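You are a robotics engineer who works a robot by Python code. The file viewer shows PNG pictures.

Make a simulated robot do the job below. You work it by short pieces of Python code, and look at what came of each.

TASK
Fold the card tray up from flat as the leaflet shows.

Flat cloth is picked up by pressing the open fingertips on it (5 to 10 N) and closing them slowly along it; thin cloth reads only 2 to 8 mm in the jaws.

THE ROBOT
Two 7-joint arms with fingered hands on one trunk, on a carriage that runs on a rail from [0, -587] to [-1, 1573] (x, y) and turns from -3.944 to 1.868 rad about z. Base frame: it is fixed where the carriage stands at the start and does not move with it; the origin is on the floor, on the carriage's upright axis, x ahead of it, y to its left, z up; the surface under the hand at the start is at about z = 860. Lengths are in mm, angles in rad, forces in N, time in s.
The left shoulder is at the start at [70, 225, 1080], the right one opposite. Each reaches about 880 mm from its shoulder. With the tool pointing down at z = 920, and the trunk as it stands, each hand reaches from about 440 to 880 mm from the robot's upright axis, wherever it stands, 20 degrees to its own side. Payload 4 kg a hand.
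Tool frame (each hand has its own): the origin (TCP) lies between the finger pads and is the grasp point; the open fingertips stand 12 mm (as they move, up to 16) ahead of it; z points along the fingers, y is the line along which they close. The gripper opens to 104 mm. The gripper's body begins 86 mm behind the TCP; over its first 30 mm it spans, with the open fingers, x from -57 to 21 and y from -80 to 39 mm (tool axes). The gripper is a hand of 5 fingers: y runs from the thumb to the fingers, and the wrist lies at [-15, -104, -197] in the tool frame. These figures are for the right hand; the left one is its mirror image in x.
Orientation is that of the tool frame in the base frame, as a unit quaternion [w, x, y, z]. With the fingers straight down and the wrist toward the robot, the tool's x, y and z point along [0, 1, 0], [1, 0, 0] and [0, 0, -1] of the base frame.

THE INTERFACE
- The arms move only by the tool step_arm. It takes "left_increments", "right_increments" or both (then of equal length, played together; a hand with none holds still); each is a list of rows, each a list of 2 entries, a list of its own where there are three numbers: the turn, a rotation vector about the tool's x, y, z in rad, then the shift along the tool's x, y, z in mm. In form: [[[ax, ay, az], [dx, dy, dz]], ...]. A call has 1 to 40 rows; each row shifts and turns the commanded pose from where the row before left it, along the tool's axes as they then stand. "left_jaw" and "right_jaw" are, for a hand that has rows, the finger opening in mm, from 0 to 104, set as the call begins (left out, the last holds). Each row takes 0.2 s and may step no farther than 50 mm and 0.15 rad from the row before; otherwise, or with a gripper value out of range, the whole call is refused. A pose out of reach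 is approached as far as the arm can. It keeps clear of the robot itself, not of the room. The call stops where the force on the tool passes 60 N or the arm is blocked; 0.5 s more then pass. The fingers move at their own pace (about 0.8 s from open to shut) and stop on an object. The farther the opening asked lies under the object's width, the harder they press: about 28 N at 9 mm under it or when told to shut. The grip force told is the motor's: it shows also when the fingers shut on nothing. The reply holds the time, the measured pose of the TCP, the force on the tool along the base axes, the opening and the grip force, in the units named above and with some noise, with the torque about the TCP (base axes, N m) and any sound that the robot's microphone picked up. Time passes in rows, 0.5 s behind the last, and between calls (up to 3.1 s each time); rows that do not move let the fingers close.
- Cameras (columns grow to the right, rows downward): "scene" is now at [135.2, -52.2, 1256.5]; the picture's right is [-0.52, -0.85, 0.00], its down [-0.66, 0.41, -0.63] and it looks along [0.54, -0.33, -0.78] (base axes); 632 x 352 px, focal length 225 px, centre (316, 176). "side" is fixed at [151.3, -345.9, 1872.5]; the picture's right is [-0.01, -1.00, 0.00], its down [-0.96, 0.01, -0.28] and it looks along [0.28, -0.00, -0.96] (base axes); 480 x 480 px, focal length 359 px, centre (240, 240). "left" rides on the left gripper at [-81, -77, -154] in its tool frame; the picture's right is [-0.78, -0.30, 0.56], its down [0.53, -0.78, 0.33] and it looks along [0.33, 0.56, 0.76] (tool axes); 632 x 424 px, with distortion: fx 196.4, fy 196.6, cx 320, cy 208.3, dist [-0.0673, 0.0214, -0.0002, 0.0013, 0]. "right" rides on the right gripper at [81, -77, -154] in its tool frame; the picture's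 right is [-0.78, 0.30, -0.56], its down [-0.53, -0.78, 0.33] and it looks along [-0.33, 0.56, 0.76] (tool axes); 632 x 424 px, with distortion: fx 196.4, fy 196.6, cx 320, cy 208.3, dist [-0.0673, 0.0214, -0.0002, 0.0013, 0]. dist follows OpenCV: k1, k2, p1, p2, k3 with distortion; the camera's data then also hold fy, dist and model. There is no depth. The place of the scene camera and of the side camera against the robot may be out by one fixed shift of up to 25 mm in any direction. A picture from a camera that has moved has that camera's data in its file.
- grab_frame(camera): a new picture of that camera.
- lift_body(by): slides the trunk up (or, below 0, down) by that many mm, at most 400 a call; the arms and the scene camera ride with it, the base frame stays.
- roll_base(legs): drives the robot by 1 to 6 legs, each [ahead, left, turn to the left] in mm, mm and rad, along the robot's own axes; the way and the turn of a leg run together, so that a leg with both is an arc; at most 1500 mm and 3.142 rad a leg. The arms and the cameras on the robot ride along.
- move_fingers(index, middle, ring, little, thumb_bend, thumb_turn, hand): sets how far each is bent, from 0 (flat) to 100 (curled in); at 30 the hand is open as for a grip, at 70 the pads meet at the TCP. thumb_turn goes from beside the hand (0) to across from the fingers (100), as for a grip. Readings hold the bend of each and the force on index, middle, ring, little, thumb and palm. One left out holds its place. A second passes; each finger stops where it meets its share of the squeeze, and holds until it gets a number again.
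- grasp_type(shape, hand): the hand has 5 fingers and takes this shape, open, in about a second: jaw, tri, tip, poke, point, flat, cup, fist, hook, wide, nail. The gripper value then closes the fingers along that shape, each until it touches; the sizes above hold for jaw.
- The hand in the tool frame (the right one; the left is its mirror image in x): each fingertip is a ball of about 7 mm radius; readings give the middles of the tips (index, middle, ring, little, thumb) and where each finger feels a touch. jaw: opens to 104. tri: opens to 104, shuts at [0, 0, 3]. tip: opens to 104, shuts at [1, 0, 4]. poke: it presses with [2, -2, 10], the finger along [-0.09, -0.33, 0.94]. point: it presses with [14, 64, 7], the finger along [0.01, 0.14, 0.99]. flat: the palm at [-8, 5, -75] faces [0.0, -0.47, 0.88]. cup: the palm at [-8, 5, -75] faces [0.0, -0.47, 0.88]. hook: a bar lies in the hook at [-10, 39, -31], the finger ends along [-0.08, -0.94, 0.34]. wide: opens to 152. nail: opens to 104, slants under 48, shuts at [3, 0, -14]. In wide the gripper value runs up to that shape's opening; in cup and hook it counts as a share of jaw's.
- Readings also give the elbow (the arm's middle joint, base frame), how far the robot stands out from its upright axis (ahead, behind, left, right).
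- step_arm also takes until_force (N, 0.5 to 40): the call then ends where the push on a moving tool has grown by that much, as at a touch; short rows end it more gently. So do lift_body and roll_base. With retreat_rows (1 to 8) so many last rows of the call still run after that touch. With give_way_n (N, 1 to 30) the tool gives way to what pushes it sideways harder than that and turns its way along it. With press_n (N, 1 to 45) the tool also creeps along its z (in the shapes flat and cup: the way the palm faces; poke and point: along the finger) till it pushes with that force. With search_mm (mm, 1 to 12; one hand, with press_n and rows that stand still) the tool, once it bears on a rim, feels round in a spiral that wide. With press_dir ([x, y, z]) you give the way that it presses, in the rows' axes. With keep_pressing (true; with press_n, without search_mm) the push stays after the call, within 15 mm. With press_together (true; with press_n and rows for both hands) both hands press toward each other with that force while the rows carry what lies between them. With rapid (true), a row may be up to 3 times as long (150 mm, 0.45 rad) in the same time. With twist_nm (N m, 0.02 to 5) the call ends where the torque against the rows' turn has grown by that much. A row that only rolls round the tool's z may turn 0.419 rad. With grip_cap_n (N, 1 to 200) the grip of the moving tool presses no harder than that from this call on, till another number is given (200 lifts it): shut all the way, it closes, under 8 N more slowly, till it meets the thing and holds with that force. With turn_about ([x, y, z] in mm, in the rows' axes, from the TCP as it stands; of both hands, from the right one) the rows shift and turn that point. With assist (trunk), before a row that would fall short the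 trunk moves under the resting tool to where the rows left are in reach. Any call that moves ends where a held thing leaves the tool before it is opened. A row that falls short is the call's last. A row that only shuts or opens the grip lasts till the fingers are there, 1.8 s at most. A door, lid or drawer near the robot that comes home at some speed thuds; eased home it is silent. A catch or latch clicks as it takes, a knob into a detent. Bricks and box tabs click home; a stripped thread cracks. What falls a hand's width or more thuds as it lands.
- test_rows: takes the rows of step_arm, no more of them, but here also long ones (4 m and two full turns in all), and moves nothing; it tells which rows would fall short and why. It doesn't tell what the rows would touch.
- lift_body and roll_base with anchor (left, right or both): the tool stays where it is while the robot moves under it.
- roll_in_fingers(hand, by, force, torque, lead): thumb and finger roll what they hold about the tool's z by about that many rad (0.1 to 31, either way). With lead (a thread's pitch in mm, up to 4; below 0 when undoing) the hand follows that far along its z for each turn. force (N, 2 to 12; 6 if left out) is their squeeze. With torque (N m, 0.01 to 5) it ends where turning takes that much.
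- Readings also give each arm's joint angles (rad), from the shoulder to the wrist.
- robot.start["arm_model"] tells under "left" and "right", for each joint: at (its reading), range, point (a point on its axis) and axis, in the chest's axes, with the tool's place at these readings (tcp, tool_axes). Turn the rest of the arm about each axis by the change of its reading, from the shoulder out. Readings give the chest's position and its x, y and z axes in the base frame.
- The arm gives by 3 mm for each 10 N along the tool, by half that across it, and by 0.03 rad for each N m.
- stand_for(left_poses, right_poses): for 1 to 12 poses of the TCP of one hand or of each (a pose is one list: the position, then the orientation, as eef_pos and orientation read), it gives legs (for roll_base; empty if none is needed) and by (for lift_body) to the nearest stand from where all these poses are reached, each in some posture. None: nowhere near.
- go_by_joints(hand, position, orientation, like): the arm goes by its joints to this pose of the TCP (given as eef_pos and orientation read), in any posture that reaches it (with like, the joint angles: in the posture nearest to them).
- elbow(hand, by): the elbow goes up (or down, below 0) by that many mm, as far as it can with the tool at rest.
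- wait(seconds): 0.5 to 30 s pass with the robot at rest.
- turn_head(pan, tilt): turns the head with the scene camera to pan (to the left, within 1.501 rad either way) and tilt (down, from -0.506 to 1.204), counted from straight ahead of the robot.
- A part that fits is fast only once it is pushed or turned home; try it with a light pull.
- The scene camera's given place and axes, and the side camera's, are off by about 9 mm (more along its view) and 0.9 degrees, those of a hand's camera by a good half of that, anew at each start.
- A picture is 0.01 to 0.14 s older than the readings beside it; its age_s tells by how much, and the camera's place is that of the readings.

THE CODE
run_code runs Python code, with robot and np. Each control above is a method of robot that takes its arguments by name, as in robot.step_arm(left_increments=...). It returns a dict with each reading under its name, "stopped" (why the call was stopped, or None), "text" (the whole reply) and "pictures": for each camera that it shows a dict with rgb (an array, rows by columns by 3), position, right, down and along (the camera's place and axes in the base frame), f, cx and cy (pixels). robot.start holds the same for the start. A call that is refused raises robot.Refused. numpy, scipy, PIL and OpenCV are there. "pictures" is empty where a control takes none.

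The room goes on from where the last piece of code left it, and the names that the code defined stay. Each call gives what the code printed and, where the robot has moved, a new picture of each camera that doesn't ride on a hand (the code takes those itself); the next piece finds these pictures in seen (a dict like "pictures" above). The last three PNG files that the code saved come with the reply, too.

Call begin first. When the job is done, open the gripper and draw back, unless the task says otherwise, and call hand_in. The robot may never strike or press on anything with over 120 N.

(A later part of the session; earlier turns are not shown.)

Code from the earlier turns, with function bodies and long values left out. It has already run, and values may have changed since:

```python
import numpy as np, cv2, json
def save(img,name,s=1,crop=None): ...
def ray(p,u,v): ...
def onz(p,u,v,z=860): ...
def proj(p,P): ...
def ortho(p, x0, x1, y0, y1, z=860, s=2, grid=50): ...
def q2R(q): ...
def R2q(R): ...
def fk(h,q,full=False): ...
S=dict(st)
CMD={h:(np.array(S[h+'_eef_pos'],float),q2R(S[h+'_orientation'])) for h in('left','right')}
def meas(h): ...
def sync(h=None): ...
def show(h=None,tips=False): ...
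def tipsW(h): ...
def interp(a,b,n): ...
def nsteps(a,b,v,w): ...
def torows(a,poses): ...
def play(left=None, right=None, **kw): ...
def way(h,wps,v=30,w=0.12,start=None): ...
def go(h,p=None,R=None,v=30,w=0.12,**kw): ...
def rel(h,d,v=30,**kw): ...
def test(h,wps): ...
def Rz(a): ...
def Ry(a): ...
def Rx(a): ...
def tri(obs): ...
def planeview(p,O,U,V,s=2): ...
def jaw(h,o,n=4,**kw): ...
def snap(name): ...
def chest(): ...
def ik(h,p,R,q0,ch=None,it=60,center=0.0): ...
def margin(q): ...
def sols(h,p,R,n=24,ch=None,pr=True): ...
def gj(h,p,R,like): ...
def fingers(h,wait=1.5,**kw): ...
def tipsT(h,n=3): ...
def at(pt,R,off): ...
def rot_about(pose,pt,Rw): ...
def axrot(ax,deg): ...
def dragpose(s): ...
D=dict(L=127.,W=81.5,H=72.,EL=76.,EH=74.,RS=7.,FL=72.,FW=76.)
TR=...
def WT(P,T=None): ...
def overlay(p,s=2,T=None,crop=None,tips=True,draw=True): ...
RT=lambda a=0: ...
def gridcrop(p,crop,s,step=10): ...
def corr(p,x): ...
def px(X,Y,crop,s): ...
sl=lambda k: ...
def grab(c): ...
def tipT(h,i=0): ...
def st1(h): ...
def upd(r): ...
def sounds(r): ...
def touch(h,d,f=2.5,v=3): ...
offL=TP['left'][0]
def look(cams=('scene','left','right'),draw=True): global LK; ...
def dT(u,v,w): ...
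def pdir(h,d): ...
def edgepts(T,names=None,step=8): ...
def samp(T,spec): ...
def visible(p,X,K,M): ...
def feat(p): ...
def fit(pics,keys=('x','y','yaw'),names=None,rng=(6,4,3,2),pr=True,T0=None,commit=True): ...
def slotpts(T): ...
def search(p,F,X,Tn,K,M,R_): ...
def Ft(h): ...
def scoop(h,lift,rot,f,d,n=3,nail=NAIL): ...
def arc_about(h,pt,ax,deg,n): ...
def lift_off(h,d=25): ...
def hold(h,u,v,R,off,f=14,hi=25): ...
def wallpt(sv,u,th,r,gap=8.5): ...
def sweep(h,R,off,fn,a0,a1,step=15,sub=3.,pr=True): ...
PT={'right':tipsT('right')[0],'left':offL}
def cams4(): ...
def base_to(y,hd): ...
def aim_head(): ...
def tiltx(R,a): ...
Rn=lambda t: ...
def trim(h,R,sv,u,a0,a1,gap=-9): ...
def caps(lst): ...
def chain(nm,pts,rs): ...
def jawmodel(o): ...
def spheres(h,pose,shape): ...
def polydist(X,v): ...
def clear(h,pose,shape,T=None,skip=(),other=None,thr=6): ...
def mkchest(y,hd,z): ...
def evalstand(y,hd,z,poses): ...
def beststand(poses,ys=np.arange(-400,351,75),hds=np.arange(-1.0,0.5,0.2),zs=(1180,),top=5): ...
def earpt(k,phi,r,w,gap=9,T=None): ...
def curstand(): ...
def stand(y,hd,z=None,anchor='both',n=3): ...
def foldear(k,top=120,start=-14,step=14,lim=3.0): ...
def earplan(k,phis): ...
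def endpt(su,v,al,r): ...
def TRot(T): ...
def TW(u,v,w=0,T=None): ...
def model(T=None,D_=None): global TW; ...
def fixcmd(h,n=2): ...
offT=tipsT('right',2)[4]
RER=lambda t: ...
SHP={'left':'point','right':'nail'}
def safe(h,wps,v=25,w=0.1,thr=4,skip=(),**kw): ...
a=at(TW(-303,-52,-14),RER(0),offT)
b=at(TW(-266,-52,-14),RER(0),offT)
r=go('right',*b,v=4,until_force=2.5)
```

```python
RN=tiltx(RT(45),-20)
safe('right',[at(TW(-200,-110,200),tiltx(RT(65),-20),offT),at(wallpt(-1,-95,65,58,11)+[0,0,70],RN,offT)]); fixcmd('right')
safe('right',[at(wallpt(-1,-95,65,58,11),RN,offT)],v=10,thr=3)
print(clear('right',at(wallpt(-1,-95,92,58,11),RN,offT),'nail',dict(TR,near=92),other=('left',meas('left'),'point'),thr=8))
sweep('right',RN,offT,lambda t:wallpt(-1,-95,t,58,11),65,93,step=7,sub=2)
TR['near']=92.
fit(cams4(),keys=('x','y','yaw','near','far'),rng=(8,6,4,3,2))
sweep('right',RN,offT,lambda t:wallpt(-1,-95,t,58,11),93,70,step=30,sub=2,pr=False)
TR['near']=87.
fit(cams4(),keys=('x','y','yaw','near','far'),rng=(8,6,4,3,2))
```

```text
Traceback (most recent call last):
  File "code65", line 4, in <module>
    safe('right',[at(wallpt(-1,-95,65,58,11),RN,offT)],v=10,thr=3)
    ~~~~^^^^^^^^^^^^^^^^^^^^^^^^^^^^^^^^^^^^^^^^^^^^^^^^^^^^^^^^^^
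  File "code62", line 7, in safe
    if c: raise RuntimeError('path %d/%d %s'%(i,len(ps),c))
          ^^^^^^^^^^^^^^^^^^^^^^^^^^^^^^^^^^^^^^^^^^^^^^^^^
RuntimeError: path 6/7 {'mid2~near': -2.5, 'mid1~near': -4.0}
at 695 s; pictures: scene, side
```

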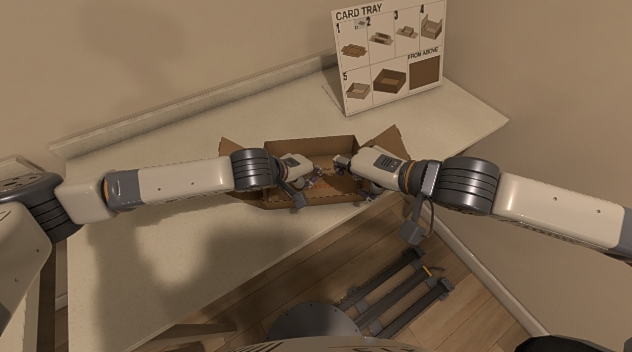

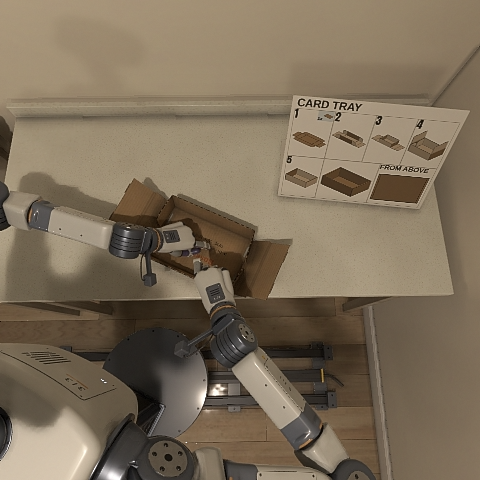

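```python
rel('right',[0,0,20],v=10)
upd(robot.grasp_type(shape='point',hand='right')); upd(robot.wait(seconds=1.5)); SHP['right']='point'
RN=RT(35); oR=PT['right']
for t in(68,93): print(clear('right',at(wallpt(-1,-90,t,60,9),RN,oR),'point',dict(TR,near=max(t,79)),other=('left',meas('left'),'point'),thr=8))
t=test('right',[at(wallpt(-1,-90,68,60,9)+[0,0,60],RN,oR),at(wallpt(-1,-90,68,60,9),RN,oR)])
safe('right',[at(wallpt(-1,-90,68,60,9)+[0,0,60],RN,oR)]); fixcmd('right')
safe('right',[at(wallpt(-1,-90,68,60,9),RN,oR)],v=10,thr=3)
sweep('right',RN,oR,lambda t:wallpt(-1,-90,t,60,9),68,93,step=6.25,sub=2)
TR['near']=92.
fit(cams4(),keys=('x','y','yaw','near','far'),rng=(8,6,4,3,2))
sweep('right',RN,oR,lambda t:wallpt(-1,-90,t,60,9),93,70,step=30,sub=2,pr=False)
TR['near']=87.
fit(cams4(),keys=('x','y','yaw','near','far'),rng=(8,6,4,3,2))
```

```text
{}
{'idx2~near': 0.5, 'idx1~near': 3.4}
right hand would fall short: row 1, 2 (row 1: joint 4 at its end (1 is at the shoulder); short by 81.0 mm and 0.332 rad; the last pose is in reach with the trunk moved by 50.0 mm; with assist the robot looks for a place from which the rows are in reach)
right fingertips at the last pose, as now bent (base frame): [[276.0, -284.0, 914.0], [212.0, -320.0, 971.0], [212.0, -335.0, 976.0], [215.0, -346.0, 981.0], [245.0, -286.0, 941.0]]
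NOTE ['right hand out of reach, approached as far as the arm can: row 1 (row 1: joint 4 at its end (1 is at the shoulder); short by 12.0 mm and 0.052 rad)']
Traceback (most recent call last):
  File "code66", line 8, in <module>
    safe('right',[at(wallpt(-1,-90,68,60,9),RN,oR)],v=10,thr=3)
    ~~~~^^^^^^^^^^^^^^^^^^^^^^^^^^^^^^^^^^^^^^^^^^^^^^^^^^^^^^^
  File "code62", line 7, in safe
    if c: raise RuntimeError('path %d/%d %s'%(i,len(ps),c))
          ^^^^^^^^^^^^^^^^^^^^^^^^^^^^^^^^^^^^^^^^^^^^^^^^^
RuntimeError: path 7/12 {'idx2~near': -2.2}
at 700 s; pictures: scene, side
```

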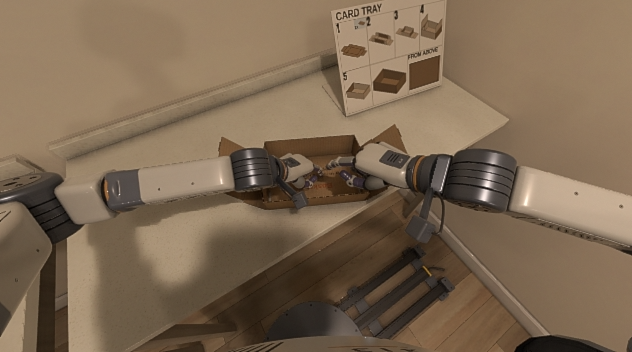

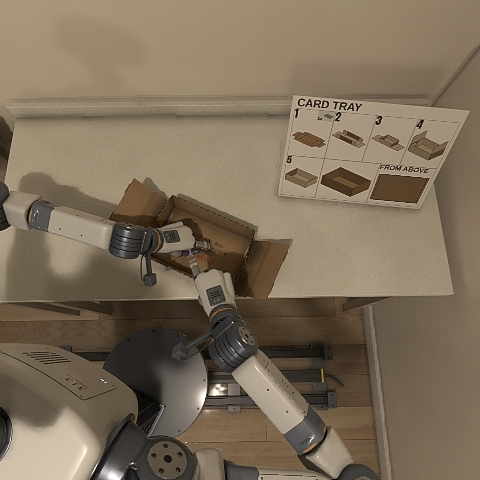

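```python
show('right'); sync('right'); st1('right')
for psi in(60,75,85):
    RN=RT(psi); print(psi,[clear('right',at(wallpt(-1,-60,t,62,9),RN,oR),'point',dict(TR,near=max(t,79)),other=('left',meas('left'),'point'),thr=8) for t in(70,93)], evalstand(*curstand(),{'right':[at(wallpt(-1,-60,70,62,9)+[0,0,z],RN,oR) for z in(40,0)]}))
```

```text
right p [ 293.7 -281.1  991.6] err [0.1 0.  0.1] rerr 0.343 F [0.5, -0.4, -0.4] M [0.0, 0.0, -0.02] open 95.8 ff [0.0, 0.0, 0.1, 0.0, 0.0, 0.0] q [0.55, 1.16, -0.93, 2.51, 0.64, -0.8, 0.58]
R idx [-28.6 -66.4 149.8] thb [-51. -96. 166.] F(uvw) [-0.1  0.6 -0.4] ff [0.0, 0.0, 0.1, 0.0, 0.0, 0.0] touch None err [0. 0. 0.]
60 [{'idx1~near': 7.7}, {'idx2~near': 0.4, 'idx1~near': 2.4}] 0.10896685313322063
75 [{'idx2~near': 7.6, 'idx1~near': 6.6, 'mid0~near': 6.7, 'mid1~near': 6.6}, {'idx2~near': 0.3, 'idx1~near': 1.3}] 0.25103641102140806
85 [{'idx2~near': 6.8, 'mid0~near': 7.5, 'idx1~near': 5.8, 'mid2~near': 7.3, 'mid1~near': 5.8, 'mid1~eNR': 7.5}, {'idx2~near': 0.2, 'idx1~near': 0.6}] 0.3489580084761217
at 700 s; pictures: none, as the robot has not moved
```

```python
_play=play
def play(left=None,right=None,**kw):
    n=max(len(left or []),len(right or [])); r=None
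    for i in range(0,n,40):
        r=_play(left=(left[i:i+40] or [left[-1]]) if left else None,right=(right[i:i+40] or [right[-1]]) if right else None,**kw)
        if 'out of reach' in r['text']:
            for h,x in(('left',left),('right',right)):
                if x: sync(h)
            r['stopped']=r['stopped'] or 'short'
        if r['stopped']: break
    return r
RN=RT(80); U=-65
safe('right',[(CMD['right'][0]+dT(-50,0,0),None),at(wallpt(-1,U,69,63,9)+[0,0,55],RN,oR)]); fixcmd('right')
safe('right',[at(wallpt(-1,U,69,63,9),RN,oR)],v=10,thr=3)
sweep('right',RN,oR,lambda t:wallpt(-1,U,t,63,9),69,93,step=6,sub=2)
TR['near']=92.
fit(cams4(),keys=('x','y','yaw','near','far'),rng=(8,6,4,3,2))
sweep('right',RN,oR,lambda t:wallpt(-1,U,t,63,9),93,72,step=30,sub=2,pr=False)
TR['near']=87.
fit(cams4(),keys=('x','y','yaw','near','far'),rng=(8,6,4,3,2))
```

```text
a 75 tip [ -65.4 -105.9   58. ] F [-0.3 -0.5  0.1] ff [0.0, 0.0, 0.0, 0.1, 0.0, 0.0] other [ 1.2  0.3 11.9]
a 81 tip [ -66.7 -100.5   57.9] F [ 0.3 -1.  -0.2] ff [0.4, 0.0, 0.0, 0.0, 0.0, 0.0] other [ 1.5  0.1 12.5]
a 87 tip [-64.6 -94.1  61.8] F [ 0.4 -1.5 -0.5] ff [1.3, 0.0, 0.1, 0.0, 0.1, 0.0] other [ 1.6  0.3 12.2]
a 93 tip [-65.4 -87.3  62.8] F [-0.1 -1.3 -0.8] ff [1.8, 0.1, 0.0, 0.0, 0.0, 0.0] other [ 1.3  0.1 11.7]
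fit {'x': 415.5, 'y': -253.4, 'yaw': -25.6, 'near': 92.4, 'far': 85.1} n 655 med 0.95
fit {'x': 417.3, 'y': -251.6, 'yaw': -25.3, 'near': 83.7, 'far': 85.8} n 674 med 0.93
at 713 s; pictures: scene, side
```

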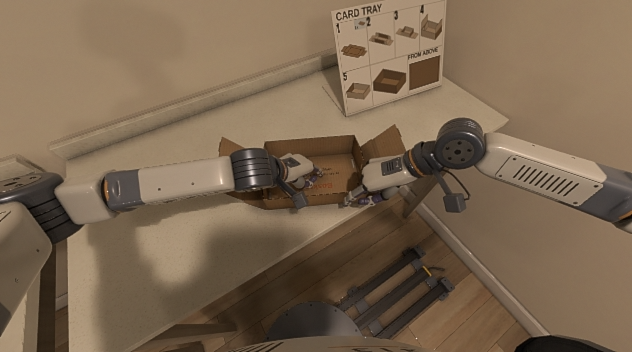

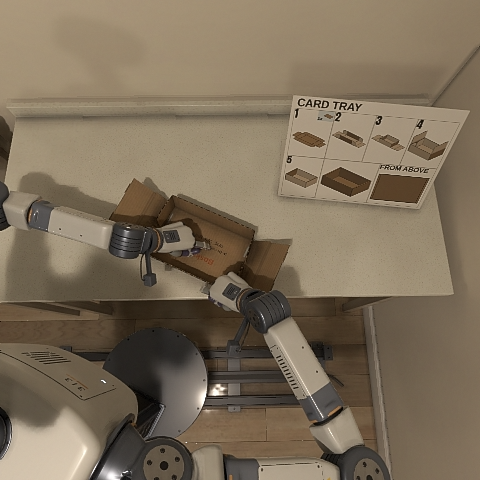

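```python
safe('right',[(CMD['right'][0]+[0,0,70],None),at(TW(-200,-60,215),RT(85),oR)],thr=3)
upd(robot.grasp_type(shape='jaw',hand='right')); jaw('right',60,10)
TJ=tipsT('right'); print(TJ); SHP['right']=jawmodel(60)
def AW(su,v,a,w): return TW(su*(D['L']-a),v,w)
def fingerpt(g,s,gap=8.5,th=90.):
    # (a,w) of fingertip centre; g total roll angle, th end wall angle
    r=np.radians; top=np.array([0,73.]); h2=top+7*np.array([np.sin(r(g/2)),np.cos(r(g/2))])
    P=h2+s*np.array([np.sin(r(g)),np.cos(r(g))])+gap*np.array([-np.cos(r(g)),np.sin(r(g))])
    k=r(90-th); return np.array([P[0]*np.cos(k)-(P[1]+1)*np.sin(k),P[0]*np.sin(k)+(P[1]+1)*np.cos(k)-1])
def rollpose(h,f,tilt,o,v=-8):
    su=-1 if h=='right' else 1; R=tiltx(RT(-su*90),tilt)
    return at(AW(su,v,f[0],f[1]),R,[0,o/2+7.3,4.])
def phase1(h):
    L=[]
    for th,g,s,tl in((38,0,58,-46),(50,0,58,-46),(62,8,57,-44),(75,14,56,-41),(88,18,54,-38),(90,32,52,-36),(90,46,50,-35),(90,60,49,-35),(90,75,48,-35),(90,90,47,-35)):
        L.append((rollpose(h,fingerpt(g,s,8.5,th),tl,60),th,g))
    return L
def phase2(h):
    L=[]
    for g,s,wt in((100,47,41),(110,46,40),(120,45,38),(130,44,37),(140,43,36),(148,42,35),(156,41,34),(163,40,34),(170,40,33),(177,40,33)):
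        f=fingerpt(g,s); t=np.array([-9.5,wt]); d=f-t; o=np.linalg.norm(d)-14.6
        L.append((rollpose(h,f,min(0,-np.degrees(np.arctan2(d[1],d[0]))),o),o,g))
    return L
for ps,th,g in phase1('right'):
    print(th,g,clear('right',ps,jawmodel(60),dict(TR,endR=max(th,50),r1R=g/2,r2R=g/2),other=('left',meas('left'),'point'),thr=3))
for ps,o,g in phase2('right'):
    print(g,round(o),clear('right',ps,jawmodel(o),dict(TR,endR=90,r1R=g/2,r2R=g/2,eNR=90,eFR=90),other=('left',meas('left'),'point'),thr=3))
P1=phase1('right'); P2=phase2('right')
t=test('right',[(P1[0][0][0]+dT(-20,0,110),P1[0][0][1])]+[p[0] for p in P1+P2])
```

```text
[[  5.8  36.5   4.2]
 [-11.   36.5   3.6]
 [-27.1  36.4   0. ]
 [-43.2  39.8 -12.2]
 [  0.2 -37.7   3.8]]
38 0 {}
50 0 {'idx2~r2R': -2.3, 'ring2~r2R': -2.9, 'ring1~r2R': -1.8, 'idx1~r2R': -3.1, 'mid2~r2R': -4.0, 'mid1~r2R': -5.0}
62 8 {'idx2~r2R': 0.3, 'ring2~r2R': 1.5, 'ring1~r2R': 2.5, 'idx1~r2R': 1.6, 'mid2~r2R': -0.1, 'mid1~r2R': -0.3}
75 14 {'idx2~r2R': 0.2, 'ring2~r2R': 2.1, 'mid2~r2R': -0.4}
88 18 {'idx2~r2R': 0.1, 'ring2~r2R': 2.5, 'mid2~r2R': -0.7}
90 32 {'idx2~r2R': 0.0, 'ring2~r2R': 2.8, 'mid2~r2R': -0.9}
90 46 {'idx2~r2R': -0.1, 'ring2~r2R': 2.9, 'mid2~r2R': -1.1}
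90 60 {'idx2~r2R': -0.2, 'ring2~r2R': 2.8, 'mid2~r2R': -1.1}
90 75 {'thb2~eNR': -0.1, 'idx2~r2R': -0.3, 'ring2~r2R': 2.6, 'mid2~r2R': -1.2}
90 90 {'thb2~eNR': -3.9, 'thb2~endR': 0.2, 'idx2~r2R': -0.4, 'ring2~r2R': 2.1, 'mid2~r2R': -1.2}
100 58 {'thb2~eNR': 1.4, 'thb2~endR': 0.4, 'idx2~r2R': -0.4, 'ring2~r2R': 1.9, 'mid2~r2R': -1.2}
110 53 {'thb2~eNR': 1.3, 'thb2~endR': 0.2, 'idx2~r2R': -0.4, 'ring2~r2R': 1.7, 'mid2~r2R': -1.1}
120 49 {'thb2~eNR': 1.2, 'thb2~endR': 0.1, 'idx2~r2R': -0.4, 'ring2~r2R': 1.5, 'mid2~r2R': -1.0}
130 43 {'thb2~eNR': 1.0, 'thb2~endR': -0.0, 'idx2~r2R': -0.4, 'ring2~r2R': 1.3, 'mid2~r2R': -0.9}
140 37 {'thb2~eNR': 0.9, 'thb2~endR': -0.1, 'idx2~r2R': -0.3, 'ring2~r2R': 1.0, 'mid2~r2R': -0.8}
148 32 {'thb2~eNR': 0.8, 'thb2~endR': -0.2, 'idx2~r2R': -0.3, 'ring2~r2R': 0.8, 'mid2~r2R': -0.6}
156 27 {'thb2~eNR': 0.7, 'thb2~endR': -0.3, 'idx2~r2R': -0.3, 'ring2~r2R': 0.5, 'mid2~r2R': -0.5}
163 22 {'thb2~eNR': 0.6, 'thb2~endR': -0.4, 'idx2~r2R': -0.2, 'ring2~r2R': 0.3, 'mid2~r2R': -0.4}
170 17 {'thb2~eNR': 0.6, 'thb2~endR': -0.4, 'idx2~r2R': -0.2, 'lit2~r2R': 1.5, 'ring2~r2R': 0.1, 'mid2~r2R': -0.3}
177 12 {'thb2~eNR': 0.5, 'thb2~endR': -0.5, 'idx2~r2R': -0.1, 'lit2~r2R': 0.4, 'ring2~r2R': -0.0, 'mid2~r2R': -0.2}
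every row is in reach
right fingertips at the last pose, as now bent (base frame): [[368.0, -323.0, 895.0], [383.0, -330.0, 895.0], [398.0, -337.0, 898.0], [413.0, -342.0, 911.0], [341.0, -394.0, 894.0]]
at 721 s; pictures: scene, side
```

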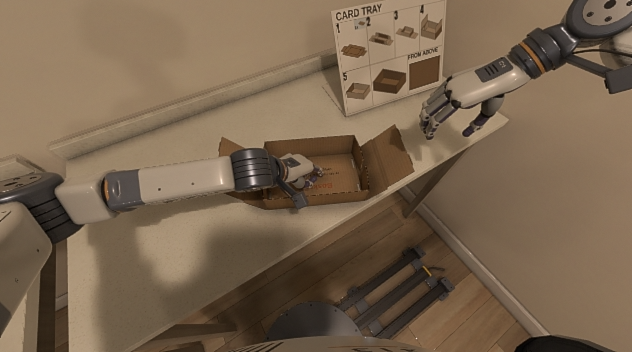

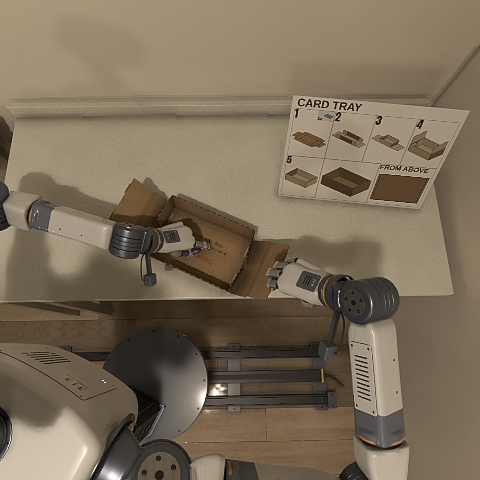

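```python
def tipsAW(h):
    T=WT(tipsW(h)); su=-1 if h=='right' else 1; return np.c_[D['L']-su*T[:,0],T[:,2]]
def st2(h,tag=''):
    A=tipsAW(h); print(tag,'mid',A[1],'thb',A[4],'F',Ft(h),'ff',S[h+'_finger forces'],'open',S[h+'_opening'],'hold',Ft('left' if h=='right' else 'right'))
def run1(h,P,lim=11):
    for ps,th,g in P:
        r=play(**{h:way(h,[ps],v=4,w=0.04)}); st2(h,'th%d g%d'%(th,g))
        if r['stopped'] or np.linalg.norm(Ft(h))>lim: print('abort'); return False
    return True
fit(cams4(),keys=('x','y','yaw','endR','near','far'))
P1=phase1('right')
s0=P1[0][0]
safe('right',[(s0[0]+dT(-25,0,110),s0[1]),(s0[0]+dT(-25,0,0),s0[1])],v=15); fixcmd('right')
ok=run1('right',P1[:7])
TR.update(endR=89.,r1R=25.,r2R=22.,eNR=89.,eFR=89.)
fit(cams4(),keys=('endR','r2R','near','far'),rng=(10,8,6,4,3,2))
look(('left',))
```

```text
fit {'x': 417.2, 'y': -251.1, 'yaw': -25.6, 'endR': 49.1, 'near': 84.5, 'far': 85.7} n 761 med 0.76
th38 g0 mid [-117.7   77.3] thb [-169.3   23.9] F [-0.1 -0.2 -0.4] ff [0.0, 0.1, 0.0, 0.0, 0.1, 0.0] open 58.7 hold [ 1.  -0.  10.7]
th50 g0 mid [-98.5  99.9] thb [-150.    46.3] F [-0.  -1.2  0.8] ff [0.0, 0.1, 0.0, 0.1, 0.1, 0.1] open 58.7 hold [-0.   0.2 12.2]
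th62 g8 mid [-67.9 121.2] thb [-121.4   69.8] F [-0.4 -0.1 -1. ] ff [0.0, 0.3, 0.0, 0.0, 0.1, 0.0] open 58.9 hold [ 0.5 -0.3 11.2]
th75 g14 mid [-30.4 132.3] thb [-87.3  83.1] F [-0.7  0.7  0.3] ff [0.0, 0.3, 0.0, 0.0, 0.0, 0.1] open 59.1 hold [ 0.2  1.1 11.3]
th88 g18 mid [  2.4 132.3] thb [-55.9  86.2] F [-0.8 -0.4 -0.1] ff [0.8, 0.1, 0.1, 0.0, 0.0, 0.0] open 59.1 hold [ 0.6  0.1 11.8]
th90 g32 mid [ 18.9 128.5] thb [-41.2  84.6] F [-1.4 -0.3  0.5] ff [1.8, 0.0, 0.0, 0.0, 0.1, 0.0] open 59.1 hold [ 0.4  0.2 12.4]
th90 g46 mid [ 31.3 119.9] thb [-29.4  77. ] F [-2.6  0.2  1.8] ff [2.6, 0.1, 0.0, 0.0, 0.0, 0.0] open 59.7 hold [ 0.8  0.1 11.1]
fit {'endR': 89.6, 'r2R': 25.6, 'near': 81.8, 'far': 87.2} n 615 med 0.97
at 740 s; pictures: scene, side, a.png
```

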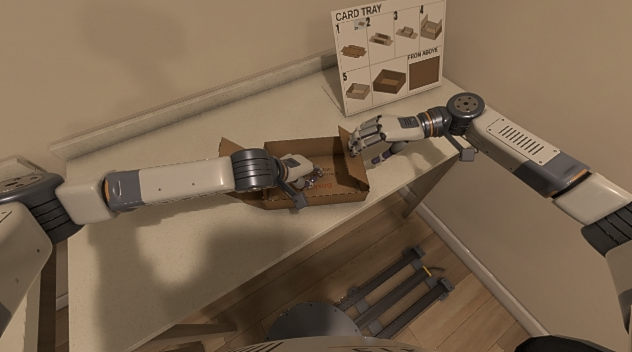

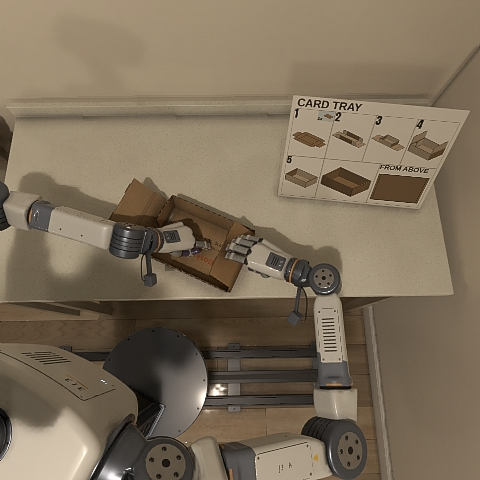

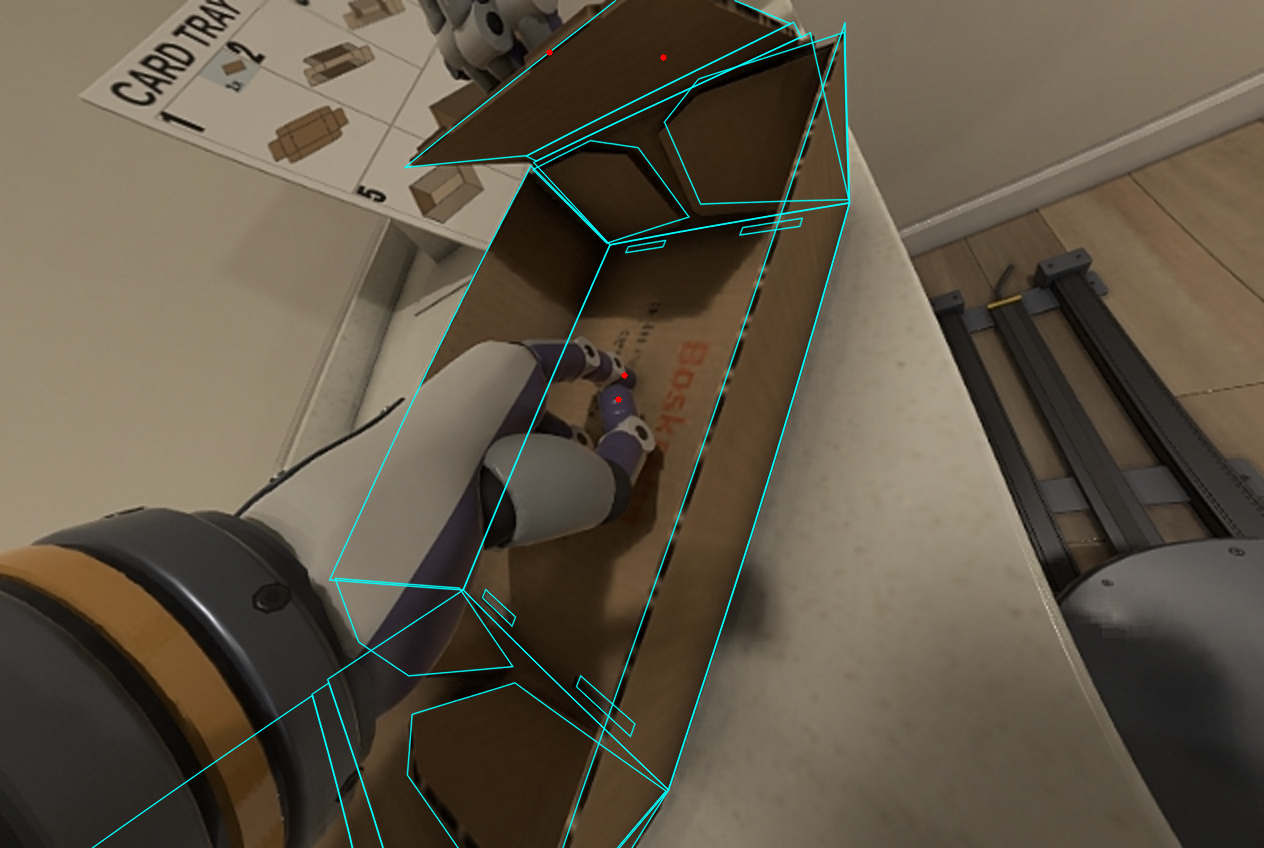

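```python
ok=run1('right',P1[7:])
P2=phase2('right')
def run2(h,P,lim=14):
    for ps,o,g in P:
        r=play(**{h:way(h,[ps],v=3,w=0.03)},**{h+'_jaw':float(o)}); st2(h,'g%d o%.0f'%(g,o))
        if r['stopped'] or np.linalg.norm(Ft(h))>lim or max(S[h+'_finger forces'])>18: print('abort'); return False
    return True
if ok: ok=run2('right',P2[:3])
TR.update(endR=89.,r1R=65.,r2R=55.)
fit(cams4(),keys=('endR','r1R','r2R','near','far'),rng=(10,8,6,4,3,2))
look(('left','right'),draw=False)
```

```text
th90 g60 mid [ 39.6 112.1] thb [-21.1  68.5] F [-0.9 -0.6  2.1] ff [0.0, 2.2, 0.0, 0.0, 0.0, 0.0] open 59.7 hold [ 1.1  0.9 12.2]
th90 g75 mid [45.3 99.1] thb [-14.9  56.5] F [-1.3  0.8  1.5] ff [0.0, 2.3, 0.0, 0.1, 0.0, 0.1] open 59.5 hold [ 1.5 -0.1 11. ]
th90 g90 mid [51.6 86.9] thb [-10.6  43.3] F [-2.6  0.4  1.6] ff [0.3, 2.1, 0.0, 0.0, 0.4, 0.0] open 59.7 hold [ 0.3 -0.6 11.8]
g100 o58 mid [50.8 78.6] thb [-12.   41.4] F [-0.8 -0.2  2.2] ff [0.0, 2.3, 0.0, 0.1, 0.0, 0.1] open 57.4 hold [ 0.4  0.6 11.4]
g110 o53 mid [51.4 69.2] thb [-8.7 42. ] F [-0.2 -0.7  2.1] ff [1.3, 1.5, 0.4, 0.0, 3.0, 0.1] open 49.9 hold [ 0.1  0.6 12.7]
g120 o49 mid [46.3 63.2] thb [-12.7  40.2] F [ 0.6 -0.8  3.6] ff [0.7, 1.2, 0.6, 0.0, 0.5, 0.1] open 47.2 hold [ 0.6  1.  12.2]
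fit {'endR': 88.6, 'r1R': 112.3, 'r2R': 3.4, 'near': 85.7, 'far': 87.2} n 602 med 0.77
at 747 s; pictures: scene, side, a.png, b.png
```

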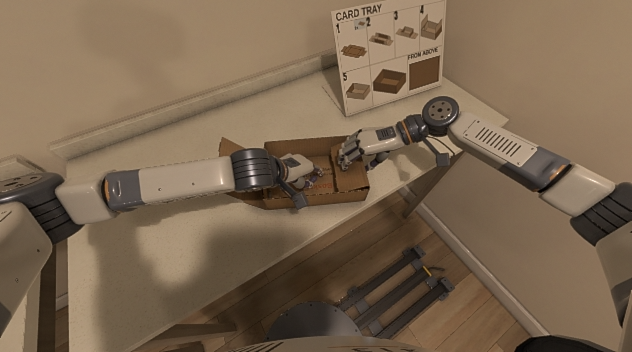

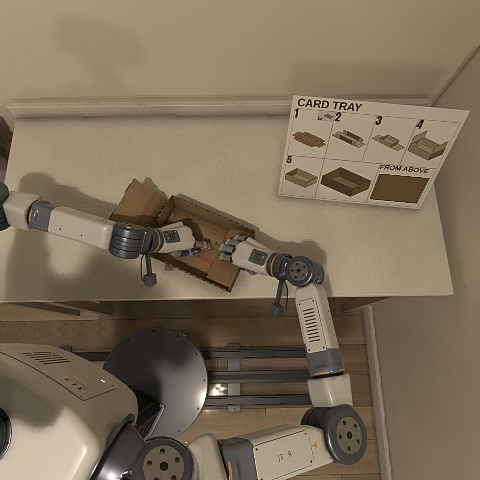

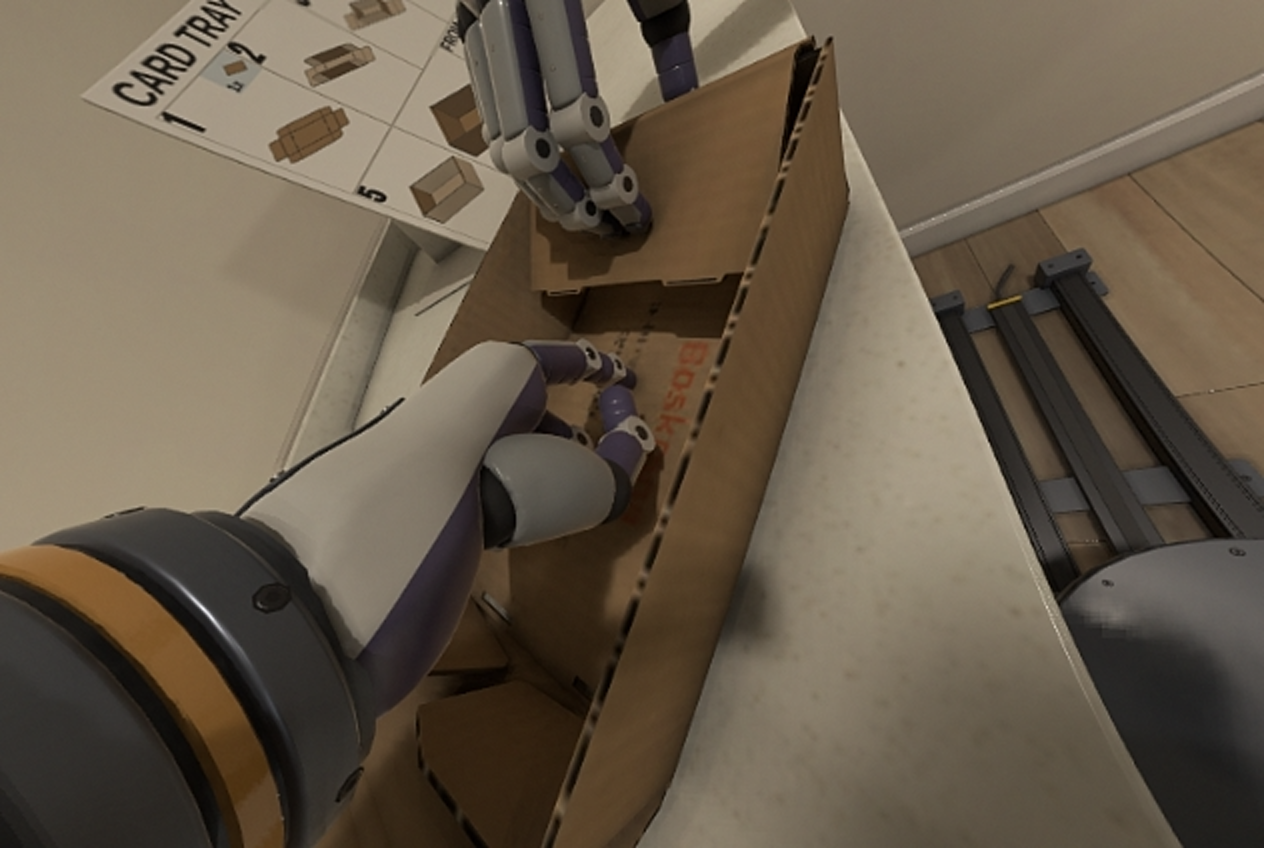

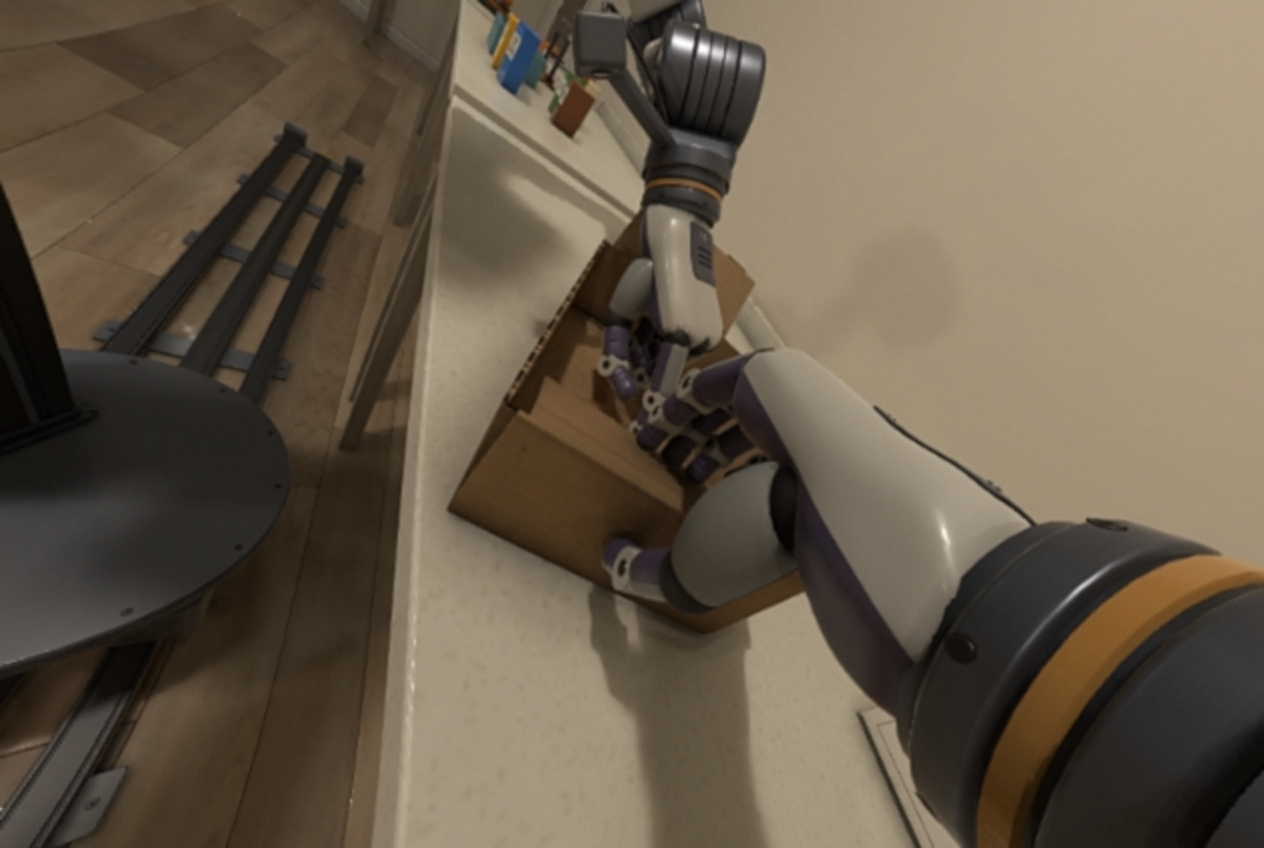

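```python
ok=run2('right',P2[3:8])
TR.update(endR=89.,r1R=90.,r2R=72.)
fit(cams4(),keys=('endR','r2R','near','far'),rng=(10,8,6,4,3,2))
LK['left']=grab('left'); save(LK['left'],'a.png',4,(220,0,440,200))
```

```text
g130 o43 mid [44.  54.1] thb [-10.1  38.5] F [-1.3 -0.5  3.7] ff [1.3, 1.4, 0.2, 0.0, 3.5, 0.0] open 41.0 hold [ 0.5  0.3 11. ]
g140 o37 mid [35.9 47.6] thb [-12.2  36.6] F [0.2 0.4 3.7] ff [1.5, 1.5, 0.0, 0.0, 4.0, 0.1] open 37.3 hold [ 0.4 -0.3 11.8]
g148 o32 mid [30.1 44.5] thb [-10.5  37.7] F [-4.3  0.4  3.4] ff [2.4, 1.4, 0.0, 0.0, 8.2, 0.0] open 31.2 hold [ 0.6 -0.1 12.7]
g156 o27 mid [26.3 40.8] thb [-8.9 35.6] F [-3.3  0.8  3.5] ff [2.0, 1.5, 0.1, 0.0, 6.8, 0.0] open 27.3 hold [ 1.1  0.8 12. ]
g163 o22 mid [21.7 39.2] thb [-10.2  36.2] F [-2.2 -0.   2. ] ff [3.0, 2.7, 0.0, 0.0, 8.2, 0.0] open 22.9 hold [ 1.   1.1 11.8]
fit {'endR': 87.9, 'r2R': 69.9, 'near': 86.2, 'far': 88.1} n 559 med 1.02
at 752 s; pictures: scene, side, a.png
```

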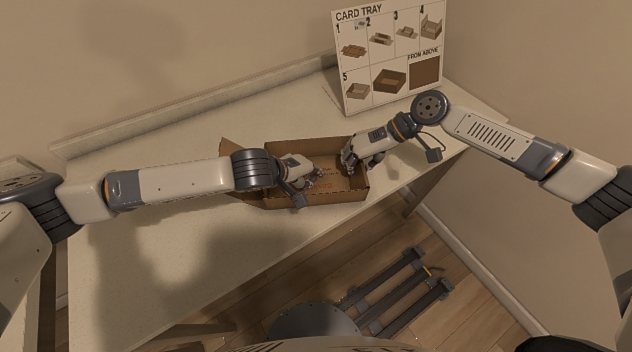

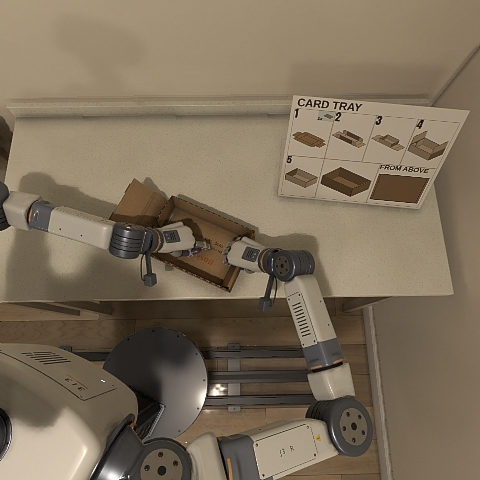

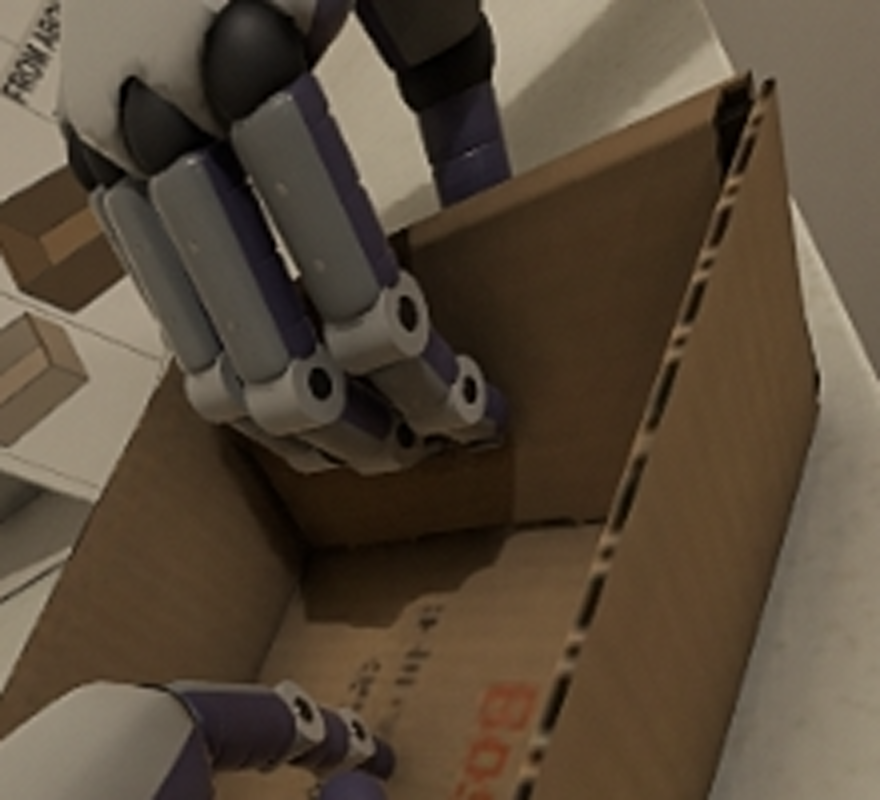

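```python
ok=run2('right',P2[8:])
print(S['text'][-300:])
LK['left']=grab('left'); save(LK['left'],'a.png',4,(220,0,440,200))
```

```text
g170 o17 mid [20.9 38.2] thb [-10.4  36.7] F [-0.9  0.1  3.9] ff [6.6, 4.5, 0.1, 0.0, 11.2, 0.0] open 20.1 hold [ 0.6 -0.4 12.5]
g177 o12 mid [20.5 37.6] thb [-9.1 37.5] F [1.7 0.5 6.1] ff [11.3, 8.7, 0.5, 0.0, 17.0, 0.1] open 17.6 hold [ 0.5  1.1 11.2]
.316, -2.443]
trunk travel left (down, up): [-745.0, 195.0]
robot x, y, heading: [0.4, 4.3, -0.476]
stands out: [553.0, 937.0, 1651.0, 774.0]
chest position: [-1.1, 1.1, 1252.6]
chest axes: [[0.8881, -0.4596, 0.0015], [0.4596, 0.8881, -0.0005], [-0.0011, 0.0011, 1.0]]
head pan, tilt: [-0.075, 0.997]
at 754 s; pictures: scene, side, a.png
```

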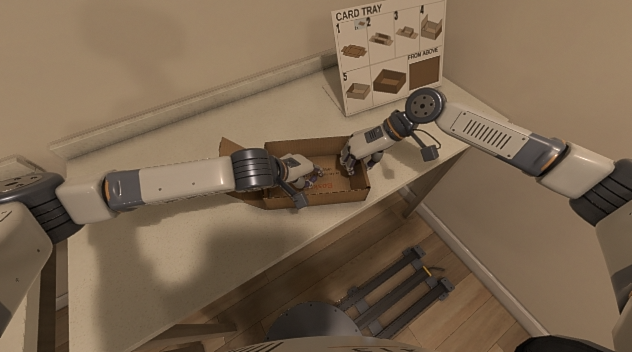

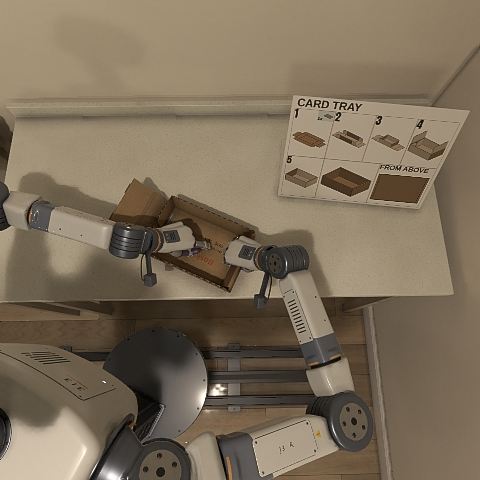

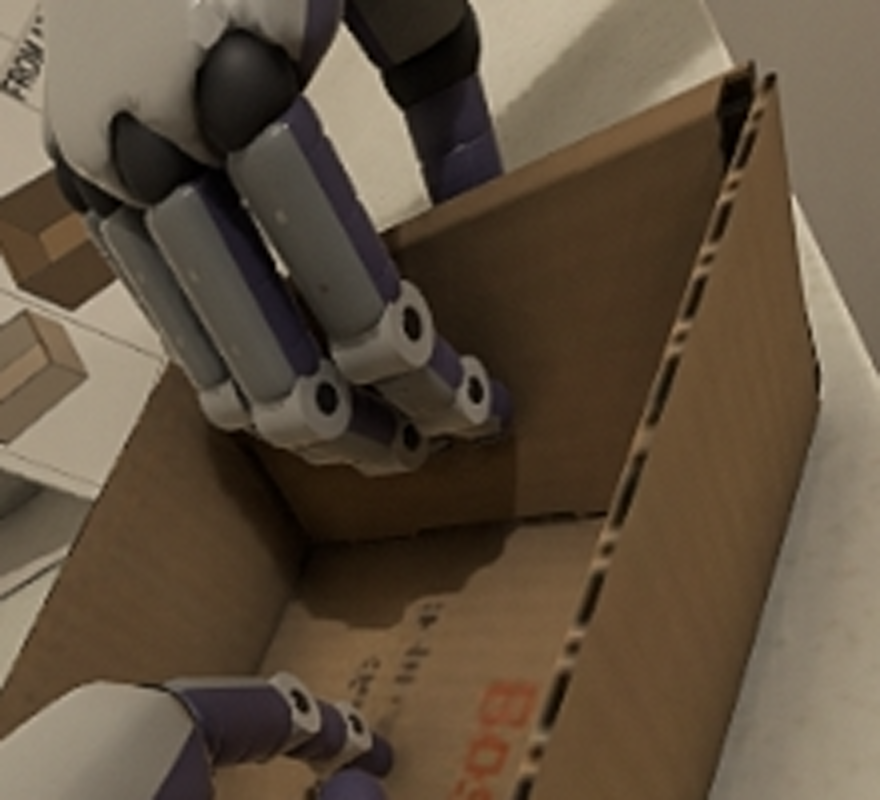

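```python
def snd(r):
    L=[l for l in r['text'].split('\n') if l.split(':')[0].split('_')[0] not in('left','right','time','trunk travel left (down, up)','robot x, y, heading','stands out','chest position','chest axes','head pan, tilt') and 'joints allow' not in l]
    if L: print('  TEXT',L)
for i in range(3):
    r=play(right=way('right',[(CMD['right'][0]+[0,0,1.5],None)],v=0.75)); snd(r); st2('right','up')
    if Ft('right')[2]<-1.5: break
r=jaw('right',8,4); snd(r); st2('right','o8')
LK['left']=grab('left'); save(LK['left'],'a.png',4,(220,0,440,200))
```

```text
up mid [20.6 37.7] thb [-10.   36.9] F [1.2 1.  5.8] ff [9.0, 6.4, 0.8, 0.0, 13.3, 0.0] open 17.5 hold [ 0.3  0.6 13.2]
up mid [20.6 38.6] thb [-10.   37.9] F [2.3 1.2 3.3] ff [8.9, 6.4, 1.0, 0.0, 12.3, 0.1] open 17.5 hold [-1.7  1.3  9.8]
up mid [20.6 38.7] thb [-9.6 39.1] F [3.2 0.6 0.7] ff [7.5, 6.4, 1.6, 0.0, 11.9, 0.0] open 18.0 hold [-0.   0.1 12.3]
o8 mid [21.3 39.7] thb [-8.9 40.1] F [ 2.7 -1.2  1. ] ff [11.8, 8.3, 2.6, 0.2, 19.0, 0.1] open 14.6 hold [ 0.   0.3 11. ]
at 758 s; pictures: scene, side, a.png
```

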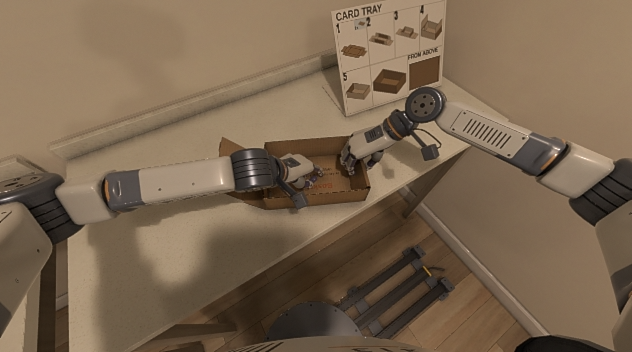

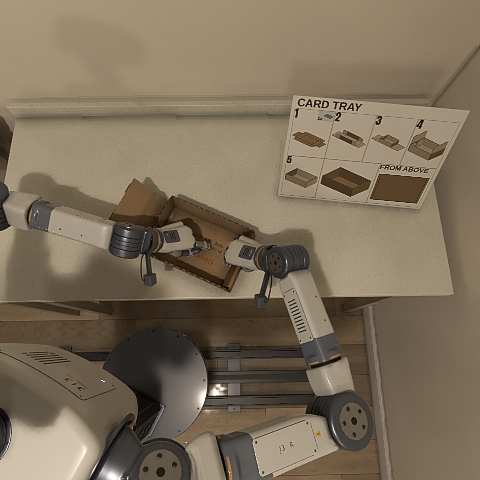

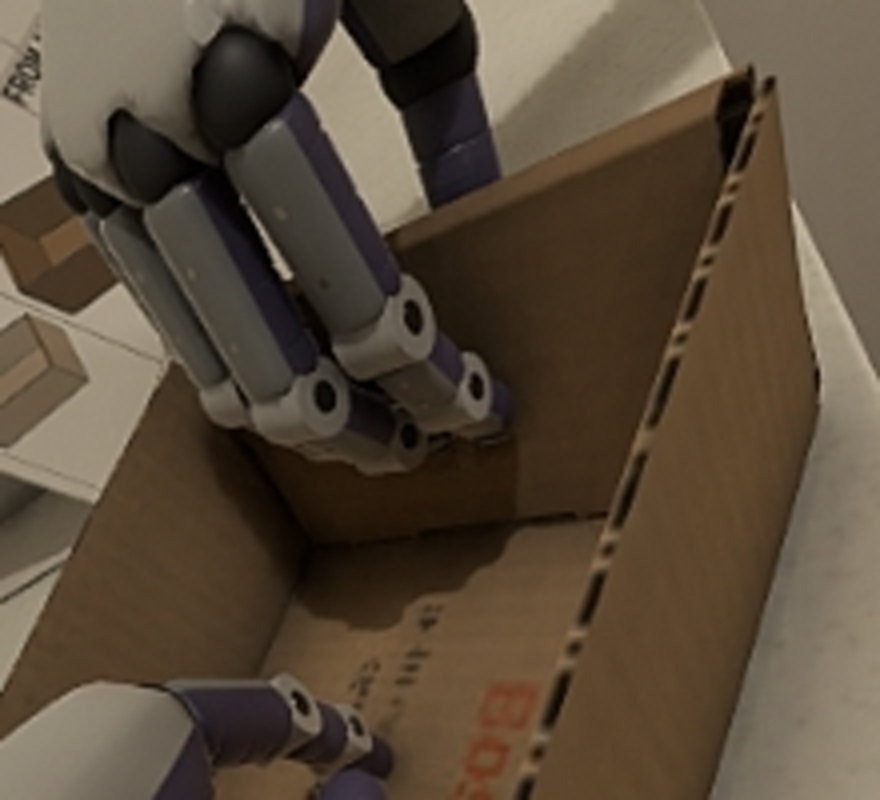

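```python
p=LK['left']
for X,Y in((307,545),(345,545),(412,537),(520,519),(600,513)):
    u,v=px(X,Y,(220,0),4); q=WT(onz(p,u,v,861.5)); print((X,Y),'a %.1f v %.1f'%(q[0]+127,q[1]))
# average several frames for less grain
ims=[grab('left')['rgb'].astype(float) for i in range(6)]
im=np.clip((np.mean(ims,0)/255)**0.6*290,0,255).astype(np.uint8)
save(im,'a.png',10,(285,105,385,160))
# the slots as seen before, same camera pose
print(proj(p,model()['slotR1']),proj(p,model()['slotR-1']))
```

```text
(307, 545) a 23.2 v 85.5
(345, 545) a 25.3 v 64.6
(412, 537) a 25.4 v 34.1
(520, 519) a 23.4 v -6.0
(600, 513) a 24.5 v -31.6
[[332.6 120.3]
 [313.8 123.5]
 [312.5 126.5]
 [331.3 123.5]] [[371.2 114. ]
 [401.3 109.3]
 [400.  113.3]
 [369.9 117.7]]
at 758 s; pictures: a.png
```

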